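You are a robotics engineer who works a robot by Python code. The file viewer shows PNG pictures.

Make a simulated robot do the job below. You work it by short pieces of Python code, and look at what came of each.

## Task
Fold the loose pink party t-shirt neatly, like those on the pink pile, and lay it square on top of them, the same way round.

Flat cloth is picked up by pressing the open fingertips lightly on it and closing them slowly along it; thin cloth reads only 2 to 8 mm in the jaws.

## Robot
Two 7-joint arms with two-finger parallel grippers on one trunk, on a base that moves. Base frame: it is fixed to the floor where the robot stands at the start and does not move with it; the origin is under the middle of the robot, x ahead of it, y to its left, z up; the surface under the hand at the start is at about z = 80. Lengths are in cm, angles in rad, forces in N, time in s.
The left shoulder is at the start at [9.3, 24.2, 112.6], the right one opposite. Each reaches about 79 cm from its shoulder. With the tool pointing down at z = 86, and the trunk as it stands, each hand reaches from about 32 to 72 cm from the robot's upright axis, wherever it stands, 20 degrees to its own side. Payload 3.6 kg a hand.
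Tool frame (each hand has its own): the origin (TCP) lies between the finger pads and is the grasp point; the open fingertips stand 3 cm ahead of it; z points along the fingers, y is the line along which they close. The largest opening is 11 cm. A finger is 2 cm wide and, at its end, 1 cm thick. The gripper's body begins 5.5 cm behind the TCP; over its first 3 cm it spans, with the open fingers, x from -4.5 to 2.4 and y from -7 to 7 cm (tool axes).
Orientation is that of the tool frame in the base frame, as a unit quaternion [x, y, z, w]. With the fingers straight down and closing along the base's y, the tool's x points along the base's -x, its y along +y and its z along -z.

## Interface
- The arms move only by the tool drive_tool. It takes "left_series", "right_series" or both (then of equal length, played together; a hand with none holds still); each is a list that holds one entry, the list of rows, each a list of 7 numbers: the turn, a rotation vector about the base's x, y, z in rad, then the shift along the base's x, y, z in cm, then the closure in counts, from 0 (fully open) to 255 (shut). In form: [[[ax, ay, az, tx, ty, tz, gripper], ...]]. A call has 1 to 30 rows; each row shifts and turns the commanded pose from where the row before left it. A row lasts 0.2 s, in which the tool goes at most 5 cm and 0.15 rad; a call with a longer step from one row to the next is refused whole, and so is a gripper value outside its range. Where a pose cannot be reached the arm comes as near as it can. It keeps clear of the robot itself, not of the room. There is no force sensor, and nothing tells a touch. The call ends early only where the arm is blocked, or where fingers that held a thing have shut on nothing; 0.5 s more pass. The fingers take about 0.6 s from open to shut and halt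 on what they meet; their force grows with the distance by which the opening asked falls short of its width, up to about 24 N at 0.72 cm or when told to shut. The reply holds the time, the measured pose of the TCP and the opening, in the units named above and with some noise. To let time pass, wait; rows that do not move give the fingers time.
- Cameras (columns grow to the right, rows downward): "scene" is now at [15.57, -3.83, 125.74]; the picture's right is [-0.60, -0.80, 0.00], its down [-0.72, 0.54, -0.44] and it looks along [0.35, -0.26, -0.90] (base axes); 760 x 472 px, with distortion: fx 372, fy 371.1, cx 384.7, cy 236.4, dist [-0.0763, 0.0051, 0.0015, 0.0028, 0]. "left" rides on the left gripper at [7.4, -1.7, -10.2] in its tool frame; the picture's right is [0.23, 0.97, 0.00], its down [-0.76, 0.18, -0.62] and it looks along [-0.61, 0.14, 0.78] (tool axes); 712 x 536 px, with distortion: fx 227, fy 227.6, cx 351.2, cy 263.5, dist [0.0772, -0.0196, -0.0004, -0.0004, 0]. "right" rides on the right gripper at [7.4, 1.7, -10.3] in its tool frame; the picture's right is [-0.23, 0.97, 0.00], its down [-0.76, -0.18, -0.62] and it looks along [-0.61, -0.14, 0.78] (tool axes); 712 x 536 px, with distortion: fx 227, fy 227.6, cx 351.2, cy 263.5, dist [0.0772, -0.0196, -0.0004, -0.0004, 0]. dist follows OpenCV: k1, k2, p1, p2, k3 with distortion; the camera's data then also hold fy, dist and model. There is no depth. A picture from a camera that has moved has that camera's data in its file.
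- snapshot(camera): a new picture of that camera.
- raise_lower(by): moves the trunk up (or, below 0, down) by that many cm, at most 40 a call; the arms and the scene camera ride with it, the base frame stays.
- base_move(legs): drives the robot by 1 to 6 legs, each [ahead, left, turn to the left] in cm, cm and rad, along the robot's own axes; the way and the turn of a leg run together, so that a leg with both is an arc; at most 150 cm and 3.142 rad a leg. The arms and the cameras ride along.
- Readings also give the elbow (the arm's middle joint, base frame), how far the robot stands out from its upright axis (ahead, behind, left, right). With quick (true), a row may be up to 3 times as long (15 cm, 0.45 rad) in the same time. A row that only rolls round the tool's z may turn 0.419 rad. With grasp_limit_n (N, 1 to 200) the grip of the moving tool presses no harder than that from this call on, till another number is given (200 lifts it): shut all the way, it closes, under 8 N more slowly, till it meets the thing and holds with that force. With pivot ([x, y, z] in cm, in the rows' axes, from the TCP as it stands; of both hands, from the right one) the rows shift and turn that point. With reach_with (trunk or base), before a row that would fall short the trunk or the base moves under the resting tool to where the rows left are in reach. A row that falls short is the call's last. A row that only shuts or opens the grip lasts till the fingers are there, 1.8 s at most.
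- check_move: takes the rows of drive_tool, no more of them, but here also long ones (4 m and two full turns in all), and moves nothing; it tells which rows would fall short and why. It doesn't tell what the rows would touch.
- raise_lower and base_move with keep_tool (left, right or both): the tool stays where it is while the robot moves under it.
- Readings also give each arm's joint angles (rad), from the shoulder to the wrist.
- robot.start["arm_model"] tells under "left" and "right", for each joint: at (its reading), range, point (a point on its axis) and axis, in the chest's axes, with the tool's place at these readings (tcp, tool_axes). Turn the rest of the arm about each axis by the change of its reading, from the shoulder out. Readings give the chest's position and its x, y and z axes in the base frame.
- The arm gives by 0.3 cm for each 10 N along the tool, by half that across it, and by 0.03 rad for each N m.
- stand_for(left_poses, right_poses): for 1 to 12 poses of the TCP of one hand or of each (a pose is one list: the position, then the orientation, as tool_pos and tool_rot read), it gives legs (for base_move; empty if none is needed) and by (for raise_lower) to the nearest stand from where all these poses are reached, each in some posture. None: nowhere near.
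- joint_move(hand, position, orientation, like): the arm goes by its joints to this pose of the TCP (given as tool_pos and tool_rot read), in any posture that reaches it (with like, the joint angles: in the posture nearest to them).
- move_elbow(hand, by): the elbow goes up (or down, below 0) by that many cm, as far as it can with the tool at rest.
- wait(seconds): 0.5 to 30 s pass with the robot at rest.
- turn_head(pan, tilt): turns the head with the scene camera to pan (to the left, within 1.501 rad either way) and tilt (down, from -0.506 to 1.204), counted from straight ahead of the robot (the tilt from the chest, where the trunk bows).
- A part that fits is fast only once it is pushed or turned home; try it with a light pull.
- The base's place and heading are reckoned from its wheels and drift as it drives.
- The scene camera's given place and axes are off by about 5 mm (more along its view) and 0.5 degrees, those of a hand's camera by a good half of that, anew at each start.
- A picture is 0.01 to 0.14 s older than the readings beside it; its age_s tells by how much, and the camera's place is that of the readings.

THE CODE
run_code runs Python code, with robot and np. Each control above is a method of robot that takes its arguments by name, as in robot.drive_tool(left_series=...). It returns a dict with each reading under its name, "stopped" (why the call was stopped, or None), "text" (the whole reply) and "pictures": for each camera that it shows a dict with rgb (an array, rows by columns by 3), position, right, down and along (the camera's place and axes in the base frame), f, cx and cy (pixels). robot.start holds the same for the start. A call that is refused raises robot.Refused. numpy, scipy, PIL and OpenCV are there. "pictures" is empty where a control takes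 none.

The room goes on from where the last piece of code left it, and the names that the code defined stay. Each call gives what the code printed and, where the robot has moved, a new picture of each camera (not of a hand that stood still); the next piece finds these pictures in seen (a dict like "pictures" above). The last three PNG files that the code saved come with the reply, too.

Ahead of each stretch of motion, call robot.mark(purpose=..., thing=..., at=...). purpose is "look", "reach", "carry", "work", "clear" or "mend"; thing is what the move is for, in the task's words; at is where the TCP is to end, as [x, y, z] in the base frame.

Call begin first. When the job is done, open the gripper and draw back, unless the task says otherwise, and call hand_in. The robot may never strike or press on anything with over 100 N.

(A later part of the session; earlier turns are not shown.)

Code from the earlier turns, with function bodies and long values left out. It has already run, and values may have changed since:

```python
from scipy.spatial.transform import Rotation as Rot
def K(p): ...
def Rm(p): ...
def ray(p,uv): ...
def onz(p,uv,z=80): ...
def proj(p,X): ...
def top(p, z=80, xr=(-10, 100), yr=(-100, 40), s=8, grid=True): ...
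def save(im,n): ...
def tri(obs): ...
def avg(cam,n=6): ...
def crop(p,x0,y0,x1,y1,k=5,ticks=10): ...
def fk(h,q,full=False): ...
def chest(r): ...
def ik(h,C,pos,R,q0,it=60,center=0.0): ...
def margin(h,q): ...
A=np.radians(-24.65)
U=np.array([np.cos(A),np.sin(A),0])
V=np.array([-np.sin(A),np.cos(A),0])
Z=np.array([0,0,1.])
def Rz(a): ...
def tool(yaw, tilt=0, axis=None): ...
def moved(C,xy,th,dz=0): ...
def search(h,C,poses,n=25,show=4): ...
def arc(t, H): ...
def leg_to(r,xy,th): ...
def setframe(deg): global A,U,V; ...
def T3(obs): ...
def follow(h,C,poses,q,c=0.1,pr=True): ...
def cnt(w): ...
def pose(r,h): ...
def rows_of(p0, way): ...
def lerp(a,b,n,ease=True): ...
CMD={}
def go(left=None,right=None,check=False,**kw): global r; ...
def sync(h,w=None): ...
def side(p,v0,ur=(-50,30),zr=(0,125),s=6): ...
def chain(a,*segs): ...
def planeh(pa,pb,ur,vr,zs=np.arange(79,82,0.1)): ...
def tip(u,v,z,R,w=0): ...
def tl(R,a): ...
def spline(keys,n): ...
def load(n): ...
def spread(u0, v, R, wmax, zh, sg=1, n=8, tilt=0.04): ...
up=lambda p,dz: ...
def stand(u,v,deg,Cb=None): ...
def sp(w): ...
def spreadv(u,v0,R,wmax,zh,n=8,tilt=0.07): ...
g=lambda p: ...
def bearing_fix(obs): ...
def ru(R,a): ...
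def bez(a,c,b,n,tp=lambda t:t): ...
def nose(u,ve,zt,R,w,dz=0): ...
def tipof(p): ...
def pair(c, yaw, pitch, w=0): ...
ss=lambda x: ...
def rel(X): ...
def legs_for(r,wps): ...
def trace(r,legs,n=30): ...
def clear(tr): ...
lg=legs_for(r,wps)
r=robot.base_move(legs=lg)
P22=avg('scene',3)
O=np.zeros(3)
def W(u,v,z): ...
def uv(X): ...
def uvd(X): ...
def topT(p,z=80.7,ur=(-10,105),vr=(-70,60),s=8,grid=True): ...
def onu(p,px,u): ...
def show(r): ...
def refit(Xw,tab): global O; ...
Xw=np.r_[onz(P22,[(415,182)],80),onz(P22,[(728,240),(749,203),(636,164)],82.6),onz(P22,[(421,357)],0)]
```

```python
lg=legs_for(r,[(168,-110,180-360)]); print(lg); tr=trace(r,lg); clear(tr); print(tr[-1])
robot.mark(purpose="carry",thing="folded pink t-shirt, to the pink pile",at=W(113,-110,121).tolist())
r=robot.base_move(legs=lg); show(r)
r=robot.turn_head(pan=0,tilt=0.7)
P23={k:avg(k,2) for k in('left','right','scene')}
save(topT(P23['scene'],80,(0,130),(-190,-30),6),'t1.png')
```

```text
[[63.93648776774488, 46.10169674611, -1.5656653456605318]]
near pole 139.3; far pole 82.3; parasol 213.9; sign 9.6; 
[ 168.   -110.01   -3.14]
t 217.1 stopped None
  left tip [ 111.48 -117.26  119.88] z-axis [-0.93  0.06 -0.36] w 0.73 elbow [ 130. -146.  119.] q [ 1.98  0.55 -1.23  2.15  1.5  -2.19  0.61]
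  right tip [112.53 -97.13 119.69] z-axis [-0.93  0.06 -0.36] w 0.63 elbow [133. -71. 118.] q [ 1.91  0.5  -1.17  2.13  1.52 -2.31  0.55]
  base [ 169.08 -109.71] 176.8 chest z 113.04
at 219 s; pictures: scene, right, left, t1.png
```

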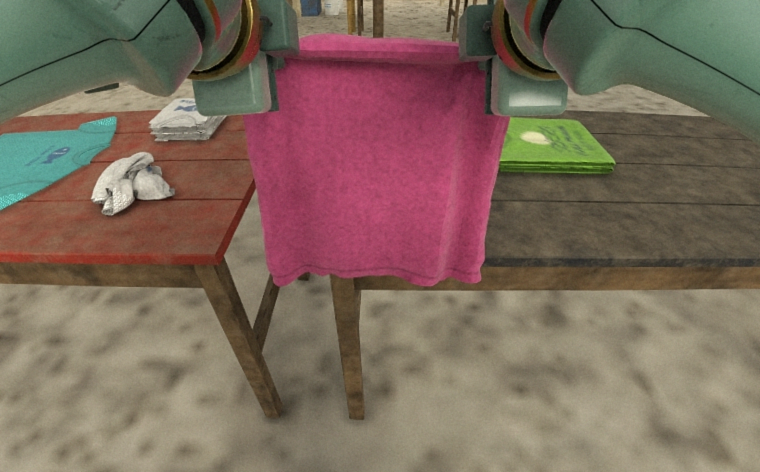

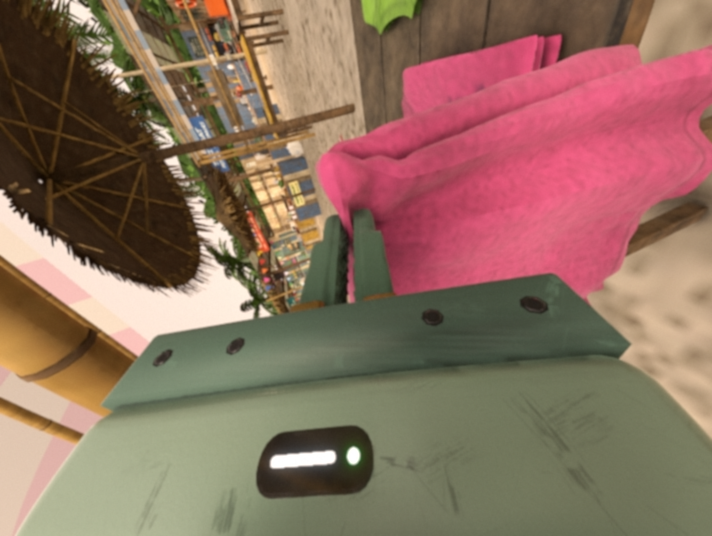

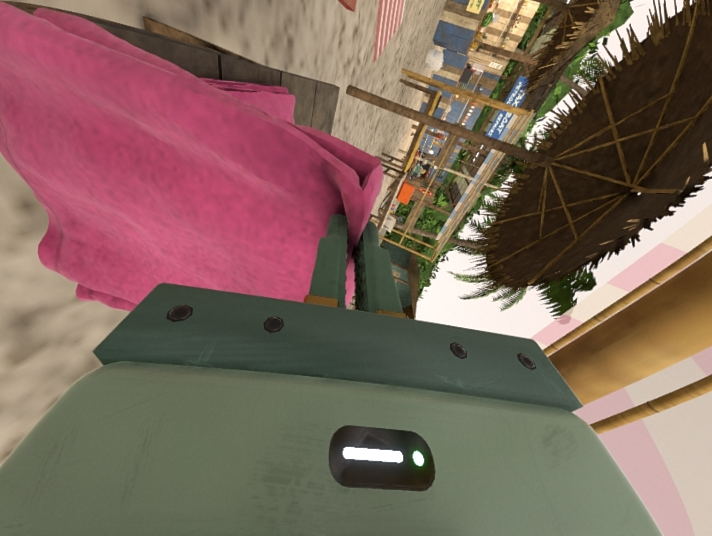

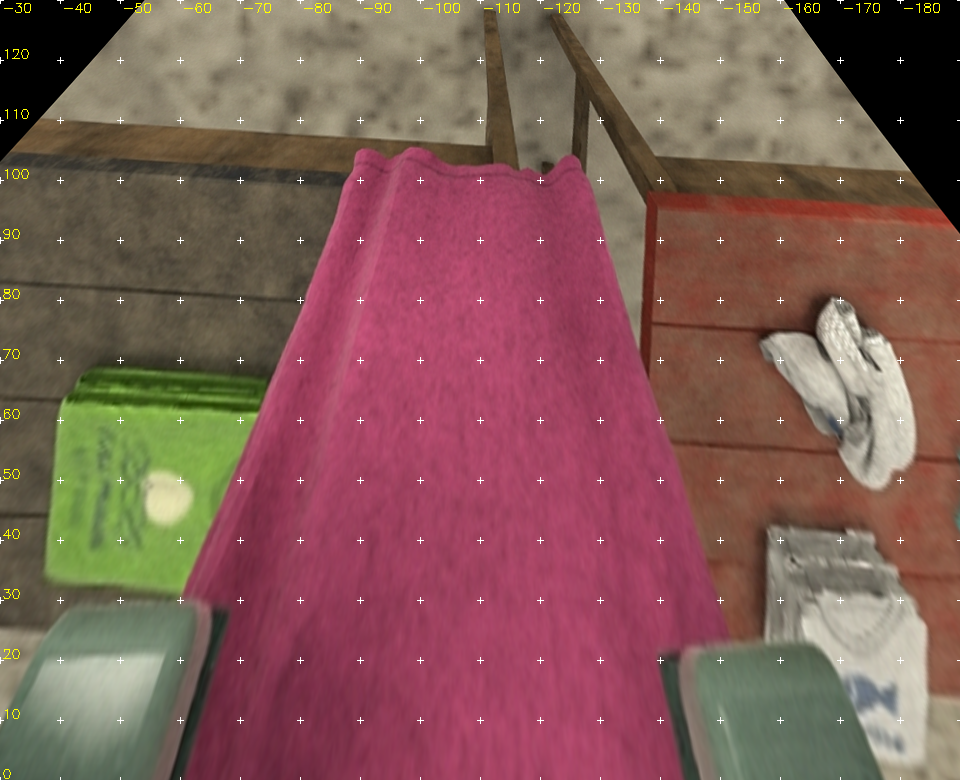

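```python
sc,pl,pr=P23['scene'],P23['left'],P23['right']
e=uv(onz(sc,[(490,258),(755,261)],80)); e2=uv(onz(sc,[(490,200),(755,205)],80)); e3=uv(onz(sc,[(5,254),(218,256)],80)); print(e,e2,e3)
ang=np.mean([np.arctan2(*(a[1]-a[0])) for a in(e,e2,e3)]); print(np.degrees(ang))
Xe=onz(sc,[(490,258)],80)[0]; Xf=onz(sc,[(356,419)],0)[0]; Xg=onz(sc,[(614,171)],80.5)[0]
setframe(np.degrees(A-ang)); O=np.zeros(3)
O=U*(uv(Xe)[0,0]-96.3)+V*(uv(Xg)[0,1]+50.5)
print('foot',uv(Xf),'green',uv(Xg),'red corner',uv(onz(sc,[(219,256)],80))); show(r)
for p,px in((pl,[(545,352),(712,258),(583,405),(712,345)]),(pr,[(0,265),(105,352),(0,360),(95,410)])):
    c=np.r_[uv(p['position'])[0],p['position'][2]]; d=ray(p,px); du=uvd(d)[:,0]
    print('cam',c,'elev',np.degrees(np.arctan2(d[:,2],-du)),'u at z=143.3',c[0]+du/d[:,2]*(143.3-c[2]))
save(np.hstack([topT(pl,84,(40,105),(-140,-80),9),topT(pr,84,(40,105),(-140,-80),9)]),'t1.png')
save(crop(pr,390,15,600,130,5),'c1.png')
```

```text
[[ 99.15 -86.05]
 [103.26 -31.19]] [[ 79.86 -80.75]
 [ 84.25 -13.75]] [[  92.89 -187.11]
 [  95.82 -138.71]]
3.8319404227539717
foot [[  92.97 -120.69]] green [[ 62.95 -50.5 ]] red corner [[  96.49 -143.09]]
t 218.7 stopped None
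  left tip [ 110.69 -120.87  119.87] z-axis [-0.93 -0.   -0.36] w 0.73 elbow [ 131. -148.  119.] q [ 1.98  0.55 -1.23  2.15  1.5  -2.19  0.61]
  right tip [ 110.39 -100.71  119.69] z-axis [-0.93 -0.   -0.36] w 0.63 elbow [129. -73. 118.] q [ 1.91  0.5  -1.17  2.13  1.52 -2.31  0.55]
  base [ 167.65 -109.47] 180.7 chest z 113.03
cam [ 123.91 -128.07  122.68] elev [40.86 42.28 49.92 49.89] u at z=143.3 [100.07 101.23 106.56 106.54]
cam [123.13 -93.22 123.26] elev [41.85 43.48 50.18 50.64] u at z=143.3 [100.75 101.99 106.42 106.69]
at 219 s; pictures: t1.png, c1.png
```

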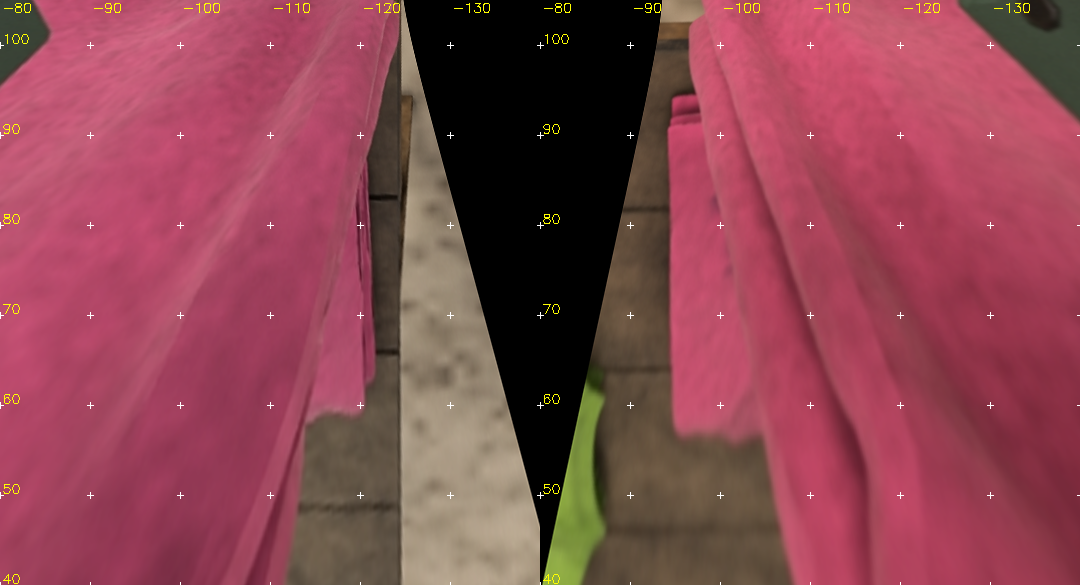

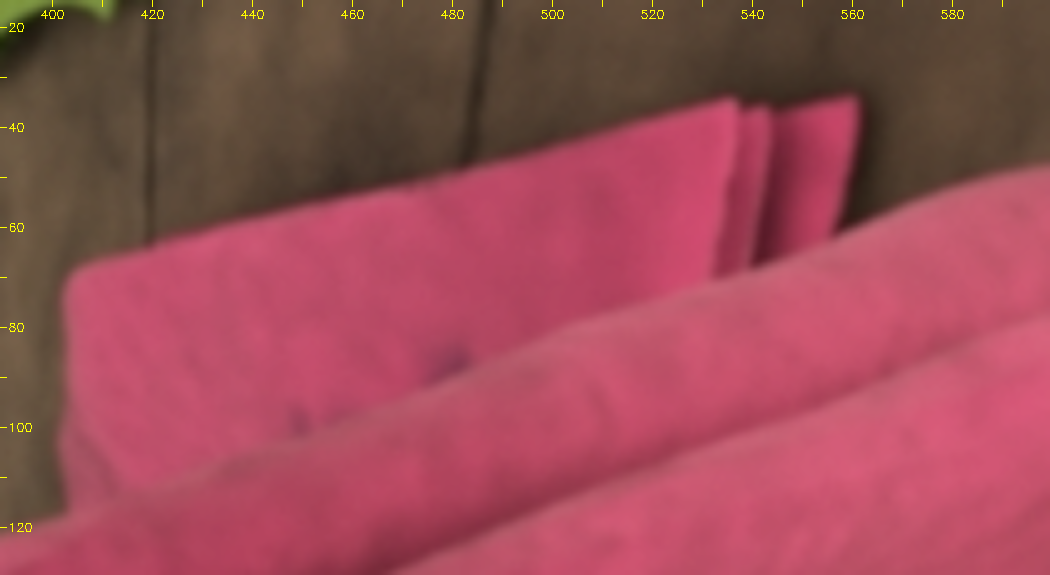

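```python
sync('left',0);sync('right',0)
TL,TR=tipof(CMD['left']),tipof(CMD['right']); cH=(TL+TR)/2; lH=np.r_[(TL-TR)[:2],0]; half=np.linalg.norm(lH)/2; lH/=2*half
zH=(CMD['left'][1][:,2]+CMD['right'][1][:,2])/2; pH=np.arccos(-zH[2]/np.linalg.norm(zH)); RHL,RHR=CMD['left'][1],CMD['right'][1]
print(pH,half,np.degrees(np.arctan2(*uvd(lH)[0])))
def pair2(u,v,z,pitch,yaw=0,w=0,spreadby=0):
    Ry=Rz(yaw); Rp=Rot.from_rotvec(-lH*(pitch-pH)).as_matrix(); out=[]
    for sg,R0 in((1,RHL),(-1,RHR)):
        R=Ry@Rp@R0; T=W(u,v,z)+sg*(half+spreadby)*(Ry@lH); out.append((T-3*R[:,2],R,w))
    return out
u0,v0=uv(cH)[0]; z0=cH[2]; wl=[];wr=[]
for i in range(1,15):
    t=ss(i/14); a,b=pair2(u0+(90-u0)*t,v0+(-109.6-v0)*t,z0+(122.5-z0)*ss(i/7),pH+(1.3-pH)*ss(i/7)); wl.append(a);wr.append(b)
t=go(wl,wr,check=True)
if 'short' not in t:
    robot.mark(purpose="carry",thing="folded pink t-shirt, over the pink pile",at=W(63,-108,123).tolist())
    go(wl,wr)
    for h in('left','right'):
        P,T,pts,axs=fk(h,r[h+'_joint angles'],True); X=pts@chest(r)[1].T+chest(r)[0]; print(h,np.c_[uv(X),X[:,2]][3:].round(0).tolist())
```

```text
1.200962561640111 10.082968933722 179.13926282050357
every row is in reach
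t 221.8 stopped None
  left tip [  90.1  -119.66  122.53] z-axis [-0.96 -0.   -0.27] w 0.73 elbow [ 128. -140.  117.] q [ 1.9   0.28 -1.23  1.28  0.91 -1.41 -0.11]
  right tip [ 89.8  -99.61 122.44] z-axis [-0.96 -0.01 -0.26] w 0.59 elbow [127. -79. 116.] q [ 1.86  0.33 -1.17  1.31  0.89 -1.43 -0.25]
  base [ 167.66 -109.46] 180.7 chest z 113.0
left [[128.0, -140.0, 117.0], [121.0, -135.0, 121.0], [111.0, -120.0, 129.0], [106.0, -120.0, 127.0]]
right [[127.0, -79.0, 116.0], [120.0, -84.0, 120.0], [111.0, -99.0, 128.0], [106.0, -99.0, 127.0]]
at 222 s; pictures: scene, right, left
```

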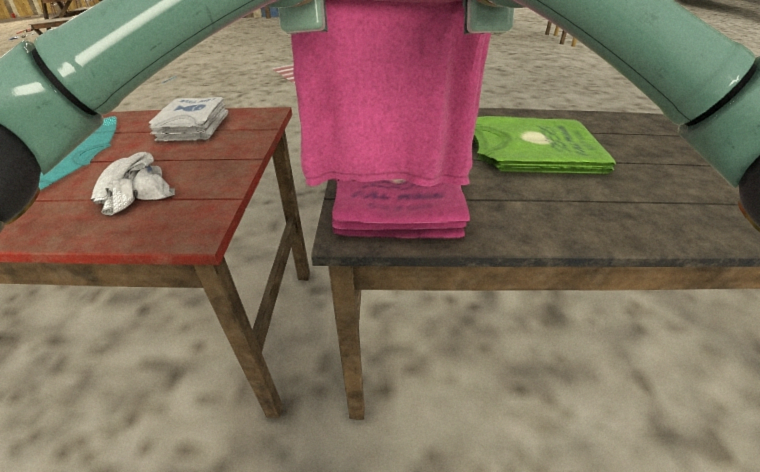

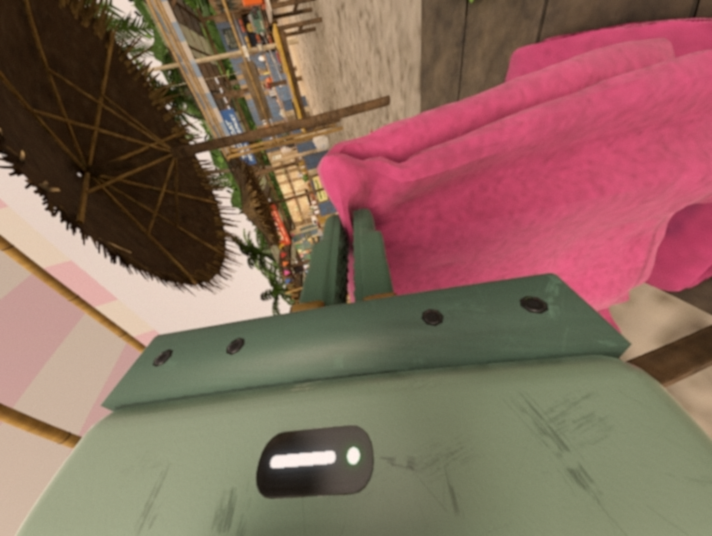

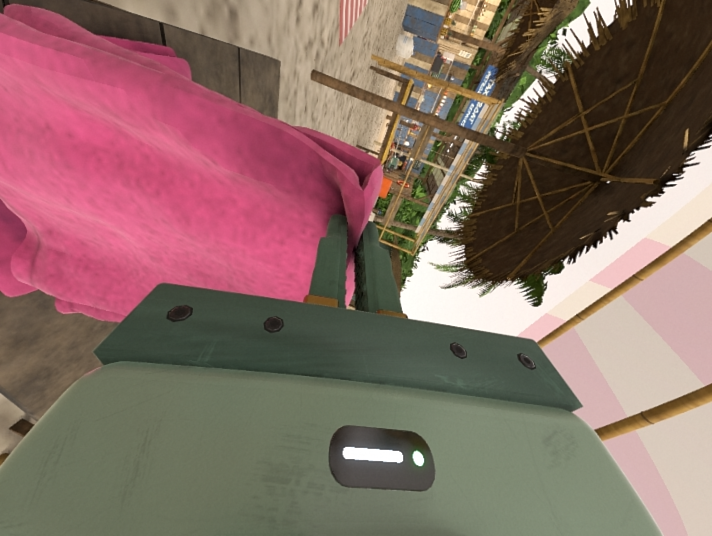

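```python
print('pile near top corners',uv(onz(seen['scene'],[(332,221),(470,221)],84.3)),'bottom',uv(onz(seen['scene'],[(334,236),(465,238)],80.3)))
lg=legs_for(r,[(139.5,-108.3,180)]); print(lg)
r=robot.base_move(legs=lg); show(r)
P24={k:avg(k,3) for k in('left','right','scene')}
save(topT(P24['scene'],84.5,(45,105),(-140,-75),13),'t1.png')
save(np.hstack([topT(P24['left'],85,(40,105),(-140,-80),9),topT(P24['right'],85,(40,105),(-140,-80),9)]),'t2.png')
```

```text
pile near top corners [[  90.71 -121.1 ]
 [  90.34  -94.07]] bottom [[  90.54 -121.08]
 [  90.81  -94.57]]
[[28.153065851859765, -1.3248272585472745, -0.011360015598265605]]
t 228.4 stopped None
  left tip [  61.68 -117.34  122.53] z-axis [-0.96  0.01 -0.27] w 0.73 elbow [  99. -139.  117.] q [ 1.9   0.28 -1.23  1.28  0.91 -1.41 -0.11]
  right tip [ 61.67 -97.28 122.43] z-axis [-0.96  0.01 -0.27] w 0.59 elbow [100. -77. 116.] q [ 1.86  0.33 -1.18  1.32  0.89 -1.43 -0.25]
  base [ 139.07 -108.91] 179.8 chest z 112.99
at 230 s; pictures: scene, right, left, t1.png, t2.png
```

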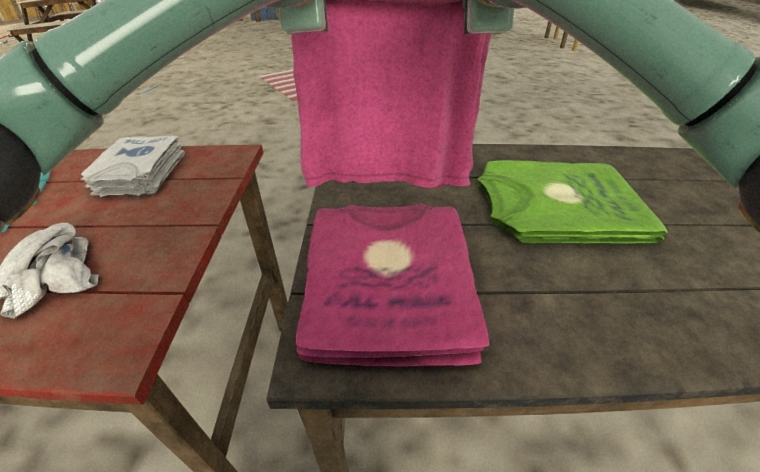

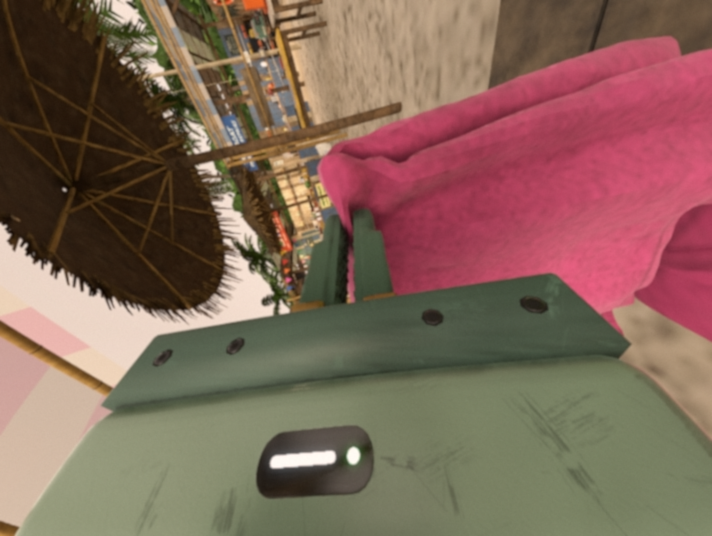

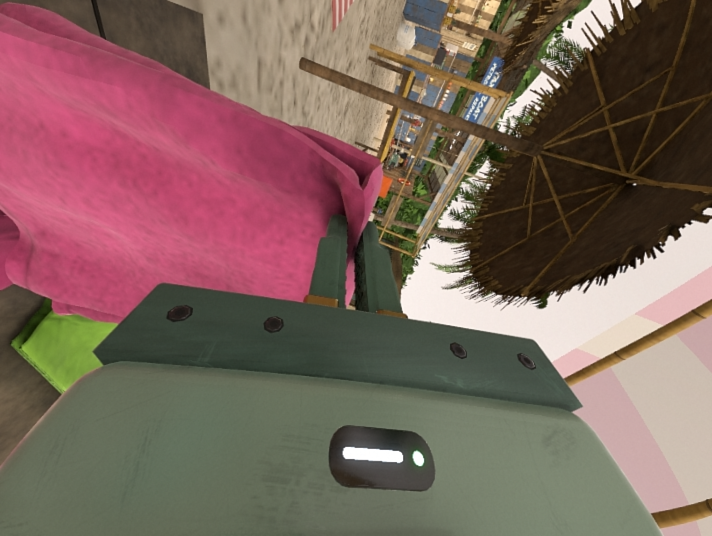

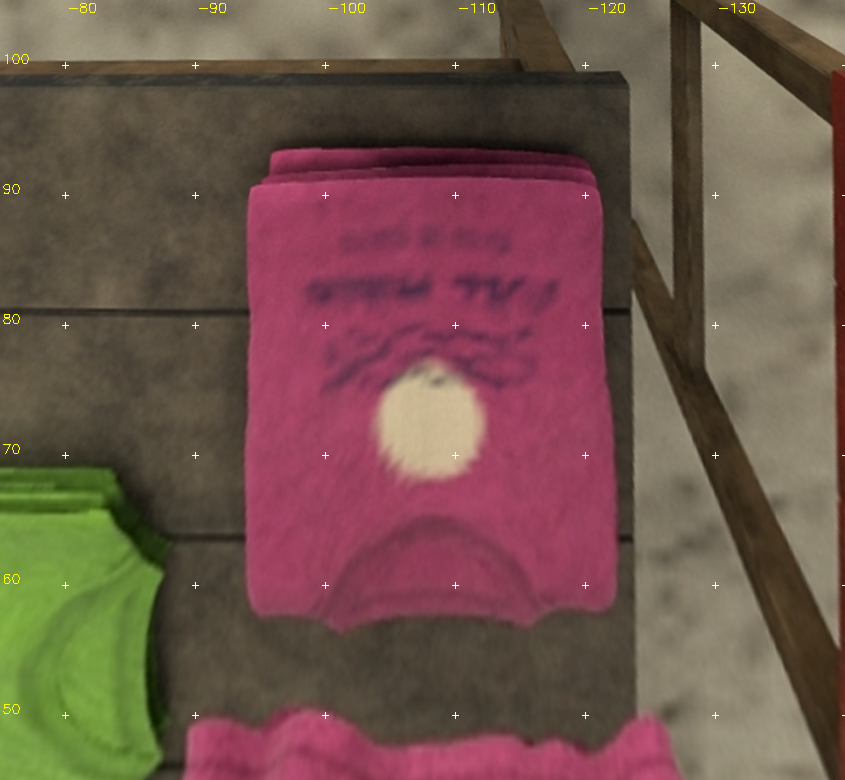

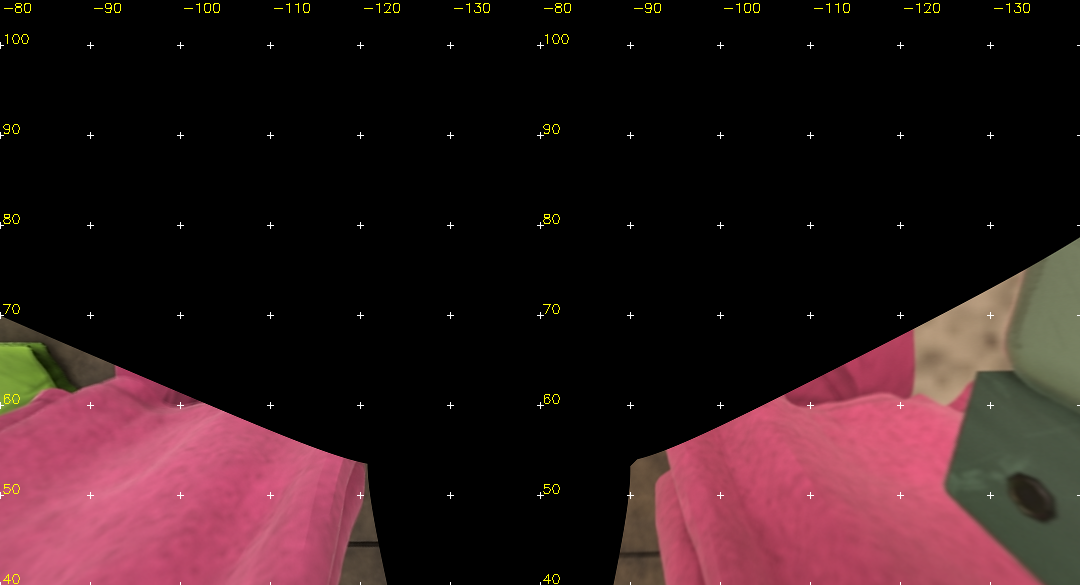

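```python
def initpair():
    global cH,lH,half,pH,RHL,RHR
    sync('left',0);sync('right',0)
    TL,TR=tipof(CMD['left']),tipof(CMD['right']); cH=(TL+TR)/2; lH=np.r_[(TL-TR)[:2],0]; half=np.linalg.norm(lH)/2; lH/=2*half
    zH=(CMD['left'][1][:,2]+CMD['right'][1][:,2])/2; pH=np.arccos(-zH[2]/np.linalg.norm(zH)); RHL,RHR=CMD['left'][1],CMD['right'][1]
initpair()
print('hem corners',T3([(P24['scene'],(469,185)),(P24['left'],(12,284))]), uv(onz(P24['scene'],[(303,185),(471,184)],91.5)))
KD=[(61.7,122.5,1.3),(59.4,119,1.27),(63,115.2,1.23),(70,109.8,1.17),(77,103.6,1.1),(83.5,96.5,1.03),(87.8,90.8,0.98),(89.3,87.6,0.95)]
path=spline(KD,35)
pp=[pair2(u,-107.2,z,p) for u,z,p in path]; wl=[a for a,b in pp]; wr=[b for a,b in pp]
C=chest(r); follow('left',C,[p[:2] for p in wl[4::5]],r['left_joint angles']); follow('right',C,[p[:2] for p in wr[4::5]],r['right_joint angles'],pr=False)
t=go(wl[:20],wr[:20],check=True)
if 'short' not in t:
    robot.mark(purpose="carry",thing="folded pink t-shirt, lay it on the pink pile",at=wl[-1][0].tolist())
    go(wl[:20],wr[:20])
    P25={k:avg(k,2) for k in('left','right','scene')}
    save(np.hstack([topT(P25['left'],86,(40,105),(-140,-80),9),topT(P25['right'],86,(40,105),(-140,-80),9)]),'t2.png')
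```

```text
hem corners (array([ 64.4 , -95.41,  91.95]), [array([-10.6,   9.3]), array([28.6, 13.4])]) [[  60.45 -123.9 ]
 [  60.22  -92.31]]
   [ 1.84  0.24 -1.23  1.18  0.85 -1.32 -0.17] e0.00 0.00 m0.64 [  98.82 -137.56  115.7 ]
   [ 1.77  0.33 -1.23  1.41  0.88 -1.48 -0.03] e0.00 0.00 m0.73 [  99.18 -140.17  113.3 ]
   [ 1.66  0.43 -1.23  1.76  0.95 -1.74  0.2 ] e0.00 0.00 m0.75 [ 100.23 -143.36  110.03]
   [ 1.58  0.51 -1.32  2.04  1.03 -1.95  0.47] e0.00 0.00 m0.47 [ 101.37 -145.48  107.81]
   [ 1.5   0.54 -1.46  2.23  1.04 -2.1   0.72] e0.00 0.00 m0.28 [ 102.36 -146.34  105.15]
   [ 1.38  0.54 -1.56  2.31  0.97 -2.19  0.85] e0.00 0.00 m0.21 [ 103.53 -146.33  101.74]
   [ 1.27  0.54 -1.56  2.3   0.89 -2.18  0.83] e0.00 0.00 m0.21 [ 104.93 -146.34   98.86]
every row is in reach
t 237.6 stopped None
  left tip [  77.03 -117.32  103.61] z-axis [-0.89  0.01 -0.45] w 0.73 elbow [ 101. -146.  108.] q [ 1.58  0.51 -1.31  2.04  1.02 -1.95  0.46]
  right tip [ 77.04 -97.25 103.7 ] z-axis [-0.9   0.   -0.45] w 0.59 elbow [103. -70. 106.] q [ 1.51  0.57 -1.24  2.08  1.   -1.95  0.3 ]
  base [ 139.09 -108.91] 179.8 chest z 112.98
at 238 s; pictures: scene, right, left, t2.png
```

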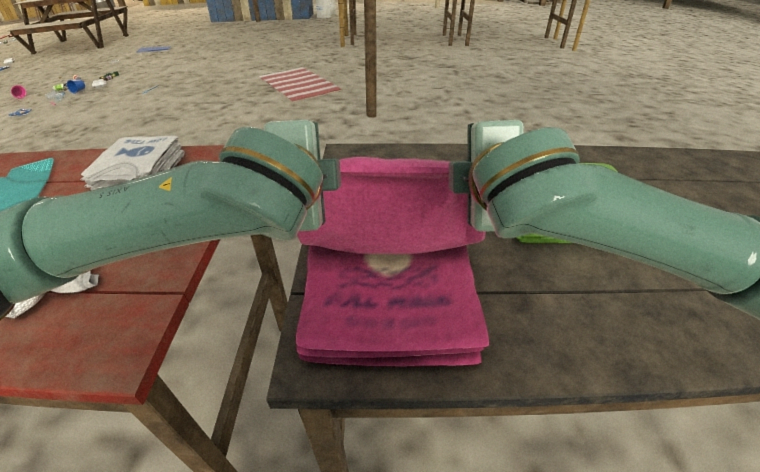

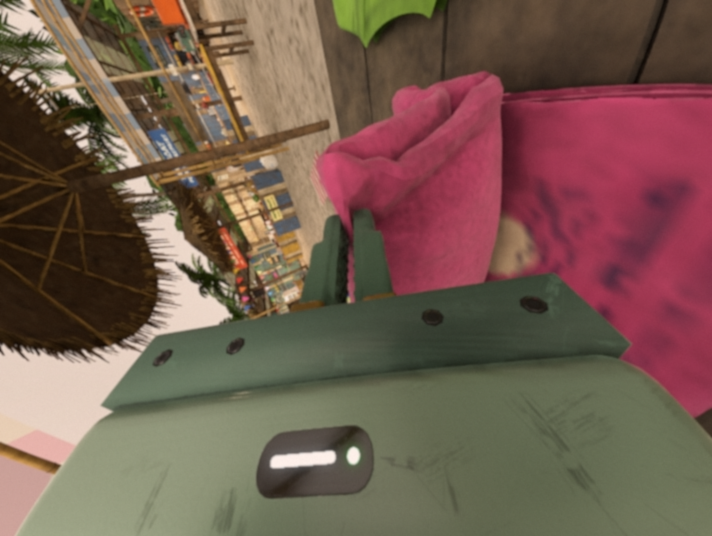

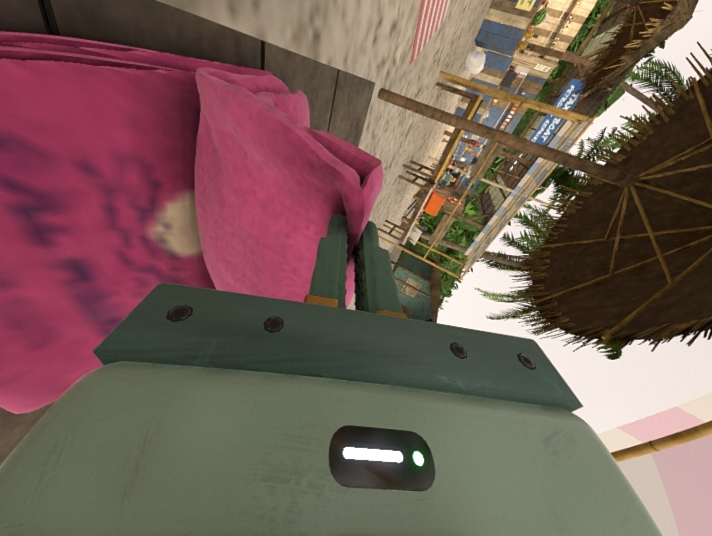

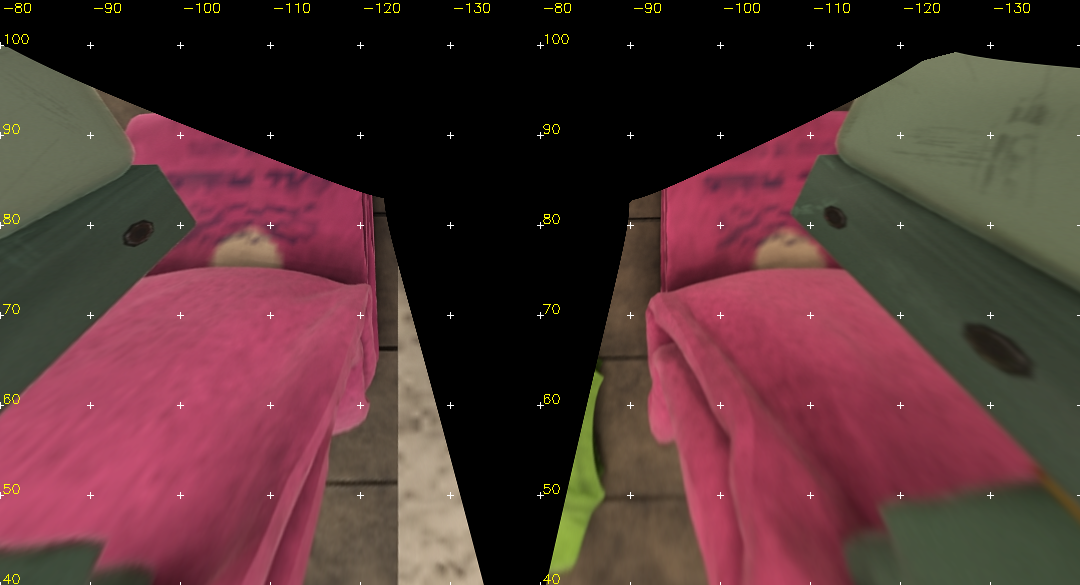

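```python
pp=[pair2(u,-107.2-0.5*(i+1)/15,z,p) for i,(u,z,p) in enumerate(path[20:])]; wl=[a for a,b in pp]; wr=[b for a,b in pp]
t=go(wl,wr,check=True)
if 'short' not in t:
    go(wl,wr)
    P26={k:avg(k,3) for k in('left','right','scene')}
    save(np.hstack([topT(P24['scene'],85,(45,105),(-135,-80),10),topT(P26['scene'],87.3,(45,105),(-135,-80),10)]),'t1.png')
    save(np.hstack([topT(P26['left'],87,(45,105),(-135,-80),10),topT(P26['right'],87,(45,105),(-135,-80),10)]),'t2.png')
```

```text
every row is in reach
t 241.6 stopped None
  left tip [  89.33 -117.77   87.65] z-axis [-0.81  0.01 -0.58] w 0.73 elbow [ 105. -147.   98.] q [ 1.24  0.56 -1.53  2.32  0.87 -2.18  0.81]
  right tip [ 89.42 -97.72  87.69] z-axis [-0.82  0.01 -0.58] w 0.59 elbow [107. -69.  97.] q [ 1.18  0.61 -1.47  2.35  0.84 -2.17  0.64]
  base [ 139.09 -108.91] 179.8 chest z 112.94
at 243 s; pictures: scene, right, left, t1.png, t2.png
```

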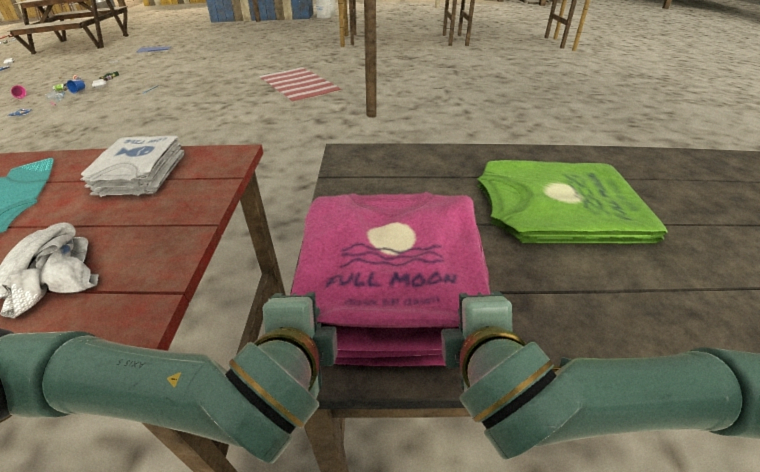

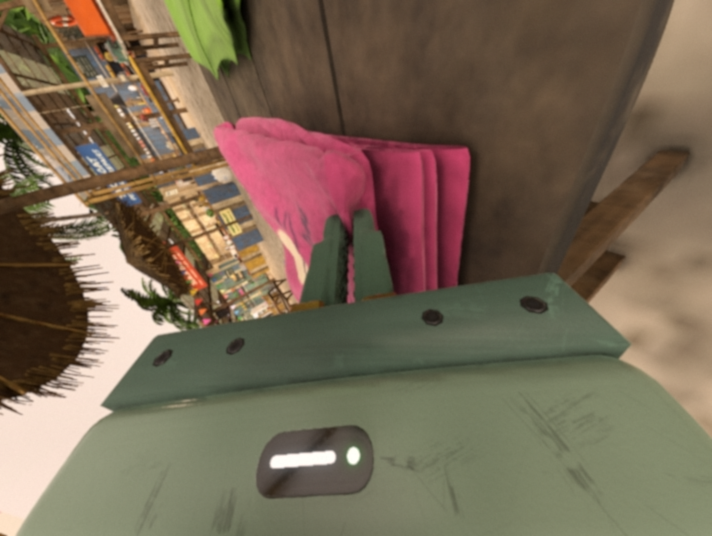

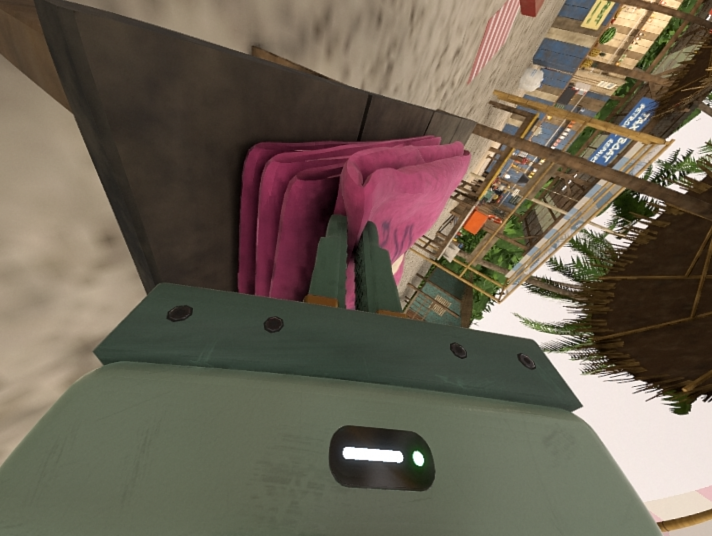

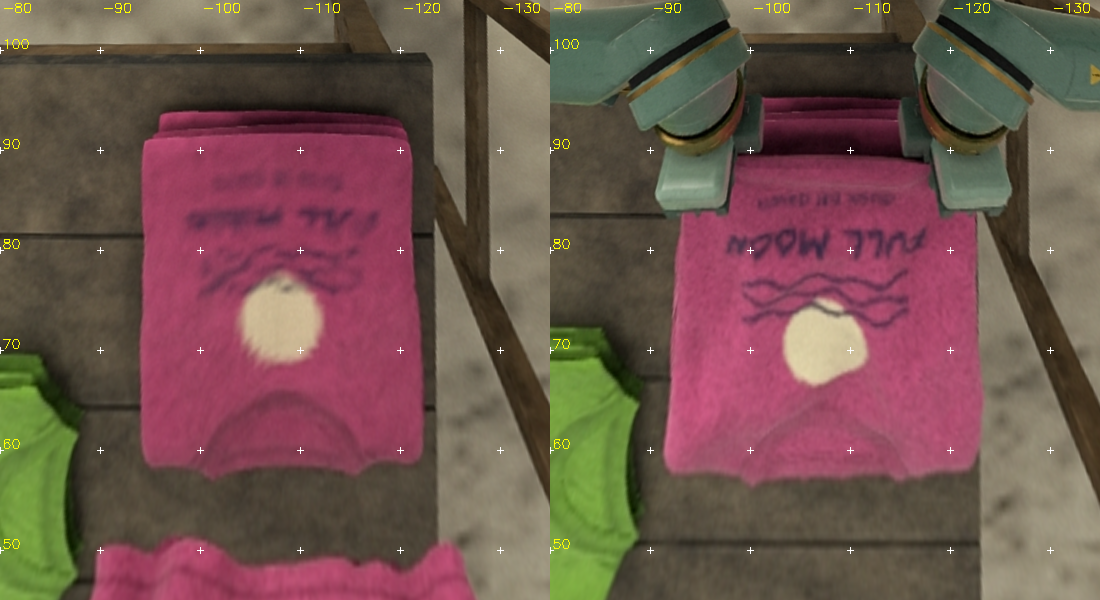

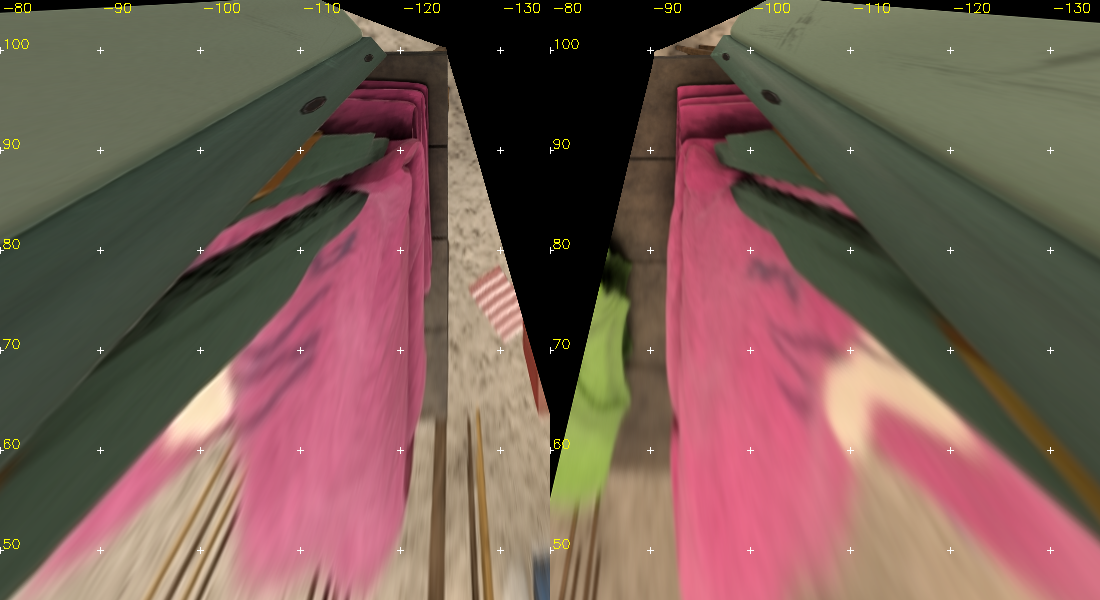

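```python
def pairw(u,v,z,p,w):
    a,b=pair2(u,v,z,p,w=w); return a,b
yv=np.array([-np.cos(1.0),np.sin(1.0)])  # closing axis, toward the upper finger (u,z)
seq=[(89.7,-107.85,87.4,0.97,0),(90.1,-108.0,87.15,0.99,0),(90.4,-108.1,87.0,1.0,0)]
for w in (1.8,3.0,3.6):
    d=(w-0.7)/2*0.8; seq.append((90.4+d*yv[0]*0.5,-108.1,87.0+d*yv[1],1.0,w))
u1,_,z1,_,_=seq[-1]
seq+=[(u1+0.3,-108.1,z1,1.0,3.6),(u1+1.5,-108.1,z1,1.0,3.6),(u1+3.2,-108.1,z1+0.1,0.97,3.6),(u1+5,-108.1,z1+0.6,0.92,3.6)]
pp=[pairw(*q) for q in seq]
u2,_,z2,_,_=seq[-1]
for i in range(1,8):
    t=ss(i/7); pp.append(pair2(u2+1.0*t,-108.1,z2+9*t,0.92-0.35*t,w=3.6+1.4*t,spreadby=12*t))
wl=[a for a,b in pp]; wr=[b for a,b in pp]
t=go(wl,wr,check=True)
if 'short' not in t:
    robot.mark(purpose="carry",thing="folded pink t-shirt, set it square",at=wl[2][0].tolist())
    go(wl[:3],wr[:3])
    robot.mark(purpose="clear",thing="folded pink t-shirt",at=wl[-1][0].tolist())
    go(wl[3:],wr[3:])
    P27={k:avg(k,3) for k in('left','right','scene')}
    save(np.hstack([topT(P24['scene'],85,(45,105),(-135,-80),10),topT(P27['scene'],87.5,(45,105),(-135,-80),10)]),'t1.png')
    save(np.hstack([crop(P24['scene'],280,180,510,380,3),crop(P27['scene'],280,180,510,380,3)]),'c1.png')
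```

```text
left hand would fall short: row 12, 13, 14, 15, 16, 17 (row 12: joint 4 at its end (1 is at the shoulder); short by 2.3 cm and 0.052 rad; the last pose is in reach with the trunk moved by 10.0 cm; with reach_with the robot looks for a place from which the rows are in reach)
right hand would fall short: row 11, 12, 13, 14, 15, 16, 17 (row 11: joint 4 at its end (1 is at the shoulder); short by 0.6 cm and 0.017 rad; the last pose is in reach with the trunk moved by 10.0 cm; with reach_with the robot looks for a place from which the rows are in reach)
at 244 s; pictures: scene
```

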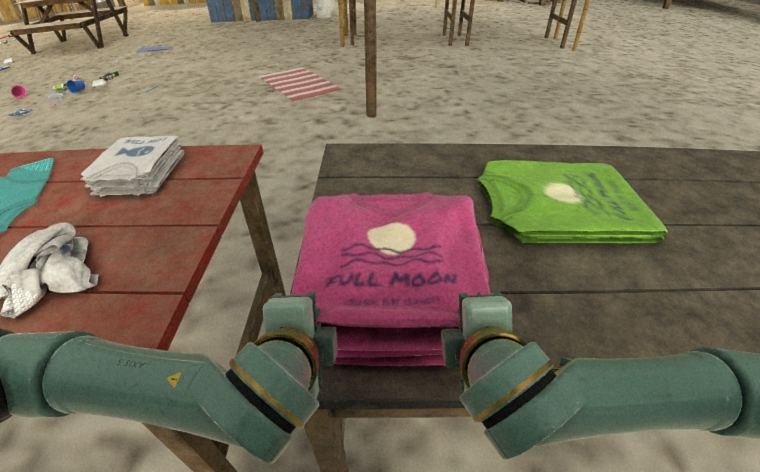

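```python
seq2=seq[:-1]+[(u1+4.7,-108.1,z1+0.5,0.88,3.6)]
pp=[pairw(*q) for q in seq2]; u2,_,z2,p2,_=seq2[-1]
for i in range(1,8):
    t=ss(i/7); tp=1-(1-i/7)**1.3; pp.append(pair2(u2+1.5*t,-108.1,z2+11*t,p2-0.72*tp,w=3.6+1.4*t,spreadby=10*t*t))
wl=[a for a,b in pp]; wr=[b for a,b in pp]
t=go(wl,wr,check=True)
if 'short' not in t:
    robot.mark(purpose="carry",thing="folded pink t-shirt, set it square",at=wl[2][0].tolist())
    go(wl[:3],wr[:3])
    robot.mark(purpose="clear",thing="folded pink t-shirt",at=wl[-1][0].tolist())
    go(wl[3:],wr[3:])
    P27={k:avg(k,3) for k in('left','right','scene')}
    save(np.hstack([topT(P24['scene'],85,(45,105),(-135,-80),10),topT(P27['scene'],87.5,(45,105),(-135,-80),10)]),'t1.png')
    save(np.hstack([crop(P24['scene'],280,180,510,380,3),crop(P27['scene'],280,180,510,380,3)]),'c1.png')
```

```text
every row is in reach
t 245.2 stopped None
  left tip [  90.51 -118.18   87.07] z-axis [-0.84  0.02 -0.54] w 0.73 elbow [ 106. -147.   98.] q [ 1.21  0.57 -1.58  2.35  0.77 -2.19  0.84]
  right tip [ 90.49 -98.09  87.1 ] z-axis [-0.84  0.01 -0.54] w 0.59 elbow [108. -69.  97.] q [ 1.15  0.59 -1.53  2.36  0.75 -2.21  0.69]
  base [ 139.09 -108.91] 179.8 chest z 113.0
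t 248.6 stopped None
  left tip [  96.37 -128.18   99.5 ] z-axis [-0.16  0.01 -0.99] w 5.04 elbow [ 107. -155.  111.] q [ 1.66  0.85 -1.12  2.24  2.48 -2.37  0.73]
  right tip [ 96.39 -88.12  99.6 ] z-axis [-0.16  0.01 -0.99] w 5.0 elbow [108. -62. 112.] q [ 1.69  0.88 -1.14  2.25  2.47 -2.36  0.59]
  base [ 139.09 -108.91] 179.8 chest z 113.02
at 249 s; pictures: scene, right, left, t1.png, c1.png
```

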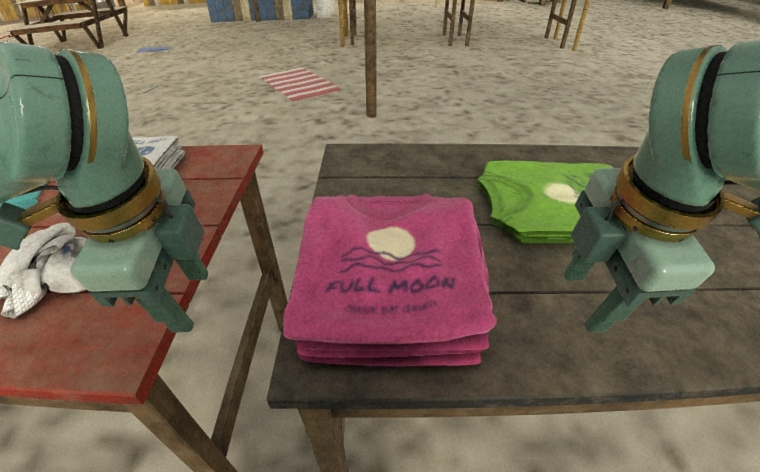

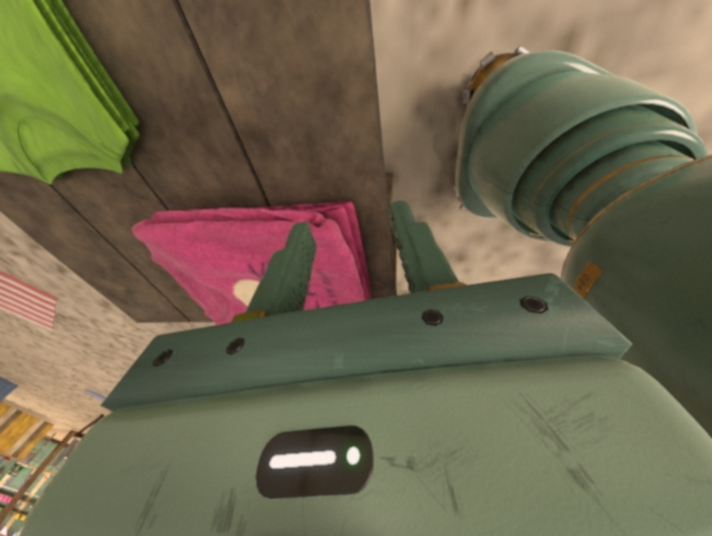

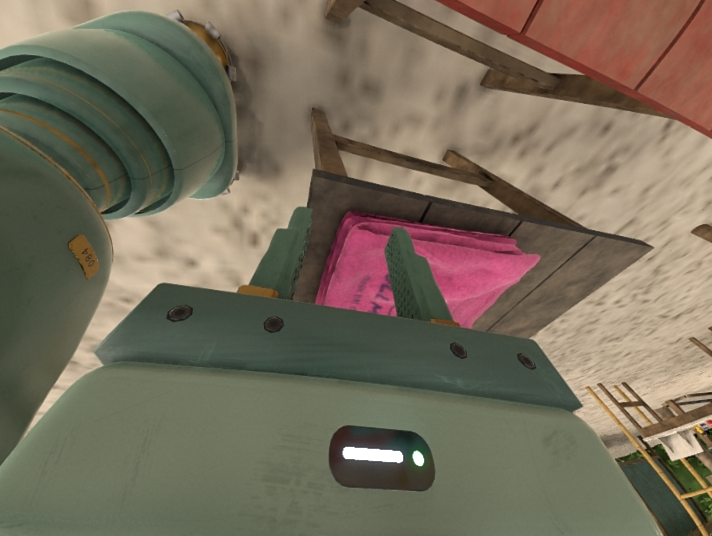

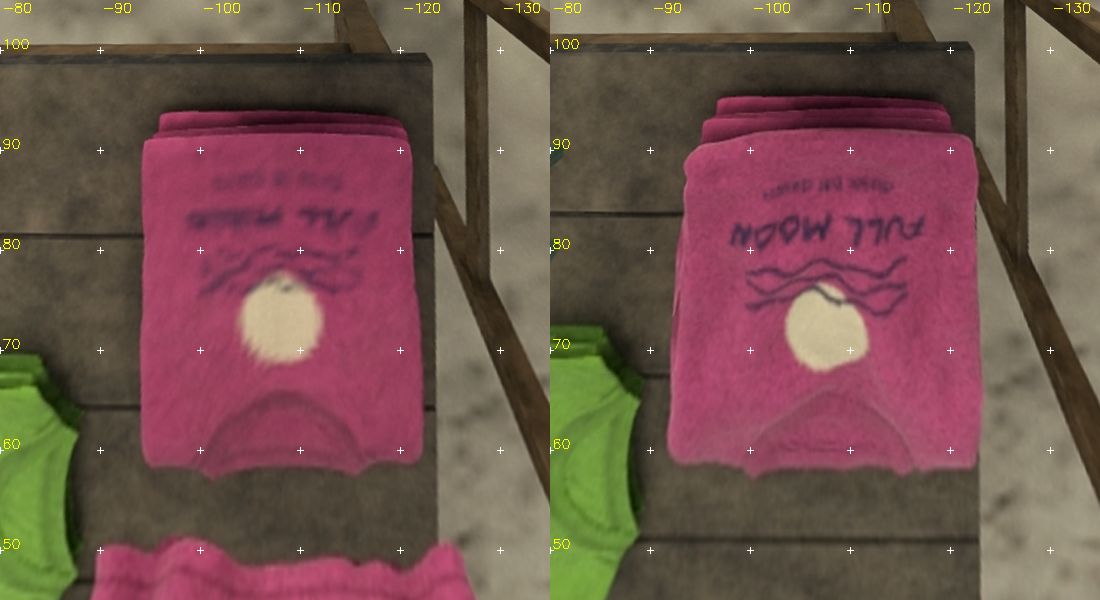

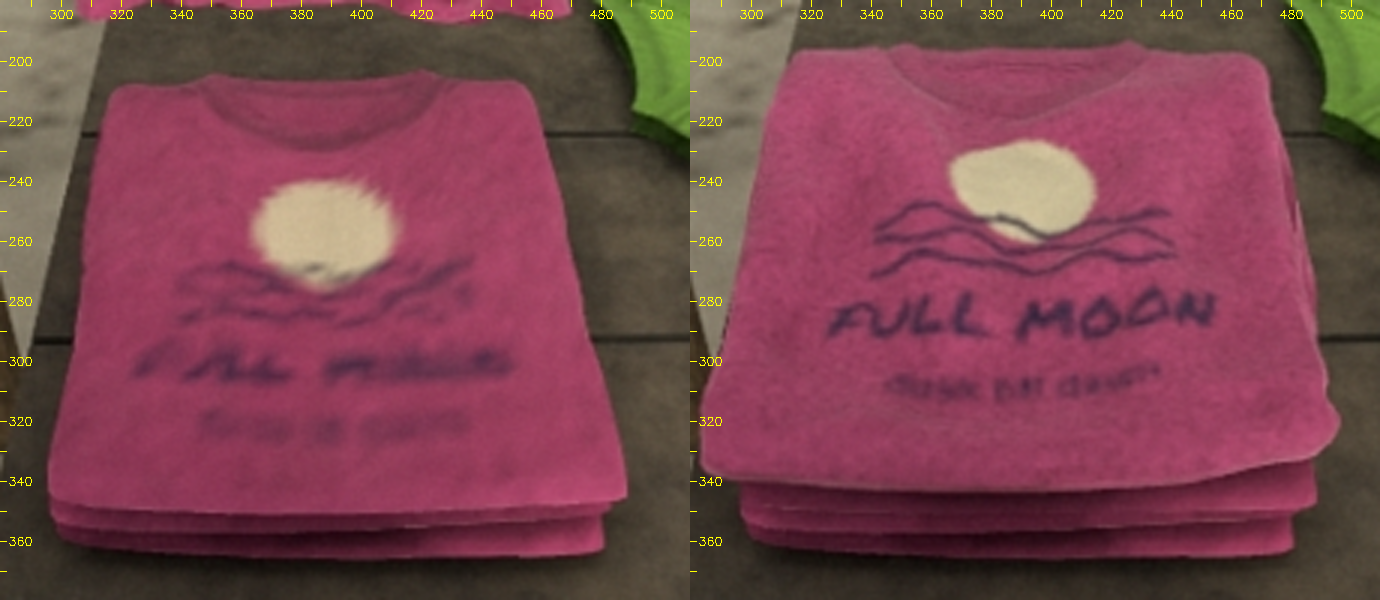

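```python
P28={k:avg(k,6) for k in('left','right','scene')}
save(np.vstack([crop(P28['left'],305,190,555,330,5),crop(P28['right'],125,185,375,330,5)]),'c1.png')
sc,pl,pr=P28['scene'],P28['left'],P28['right']
print('shoulder -v',T3([(sc,(313,198)),(pl,(540,257))]))
print('shoulder +v',T3([(sc,(471,200)),(pr,(133,229))]))
print('fold corner -v',T3([(sc,(284,335)),(pl,(353,230))]))
print('fold corner +v',T3([(sc,(496,322)),(pr,(333,222))]))
print('moon',T3([(sc,(390,226)),(pr,(235,288))]))
print('pile bottom corner +v',T3([(sc,(481,362)),(pr,(354,203))]),'before',uv(onz(P24['scene'],[(481,362)],80.6)))
```

```text
shoulder -v (array([  61.45, -122.16,   88.8 ]), [array([0.2, 1.9]), array([2.7, 1.2])])
shoulder +v (array([ 61.52, -92.14,  88.67]), [array([-0. ,  0.4]), array([-0.7,  0.2])])
fold corner -v (array([  92.36, -121.58,   88.97]), [array([-0.9,  2.3]), array([1.9, 1.6])])
fold corner +v (array([ 90.57, -93.75,  88.66]), [array([2.2, 4.9]), array([-4.3,  3.3])])
moon (array([  66.82, -107.57,   85.82]), [array([0.1, 3.6]), array([-3.3,  2. ])])
pile bottom corner +v (array([ 91.99, -94.74,  81.39]), [array([2.1, 4. ]), array([-3.2,  2.6])]) before [[ 90.88 -94.69]]
at 249 s; pictures: c1.png
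```

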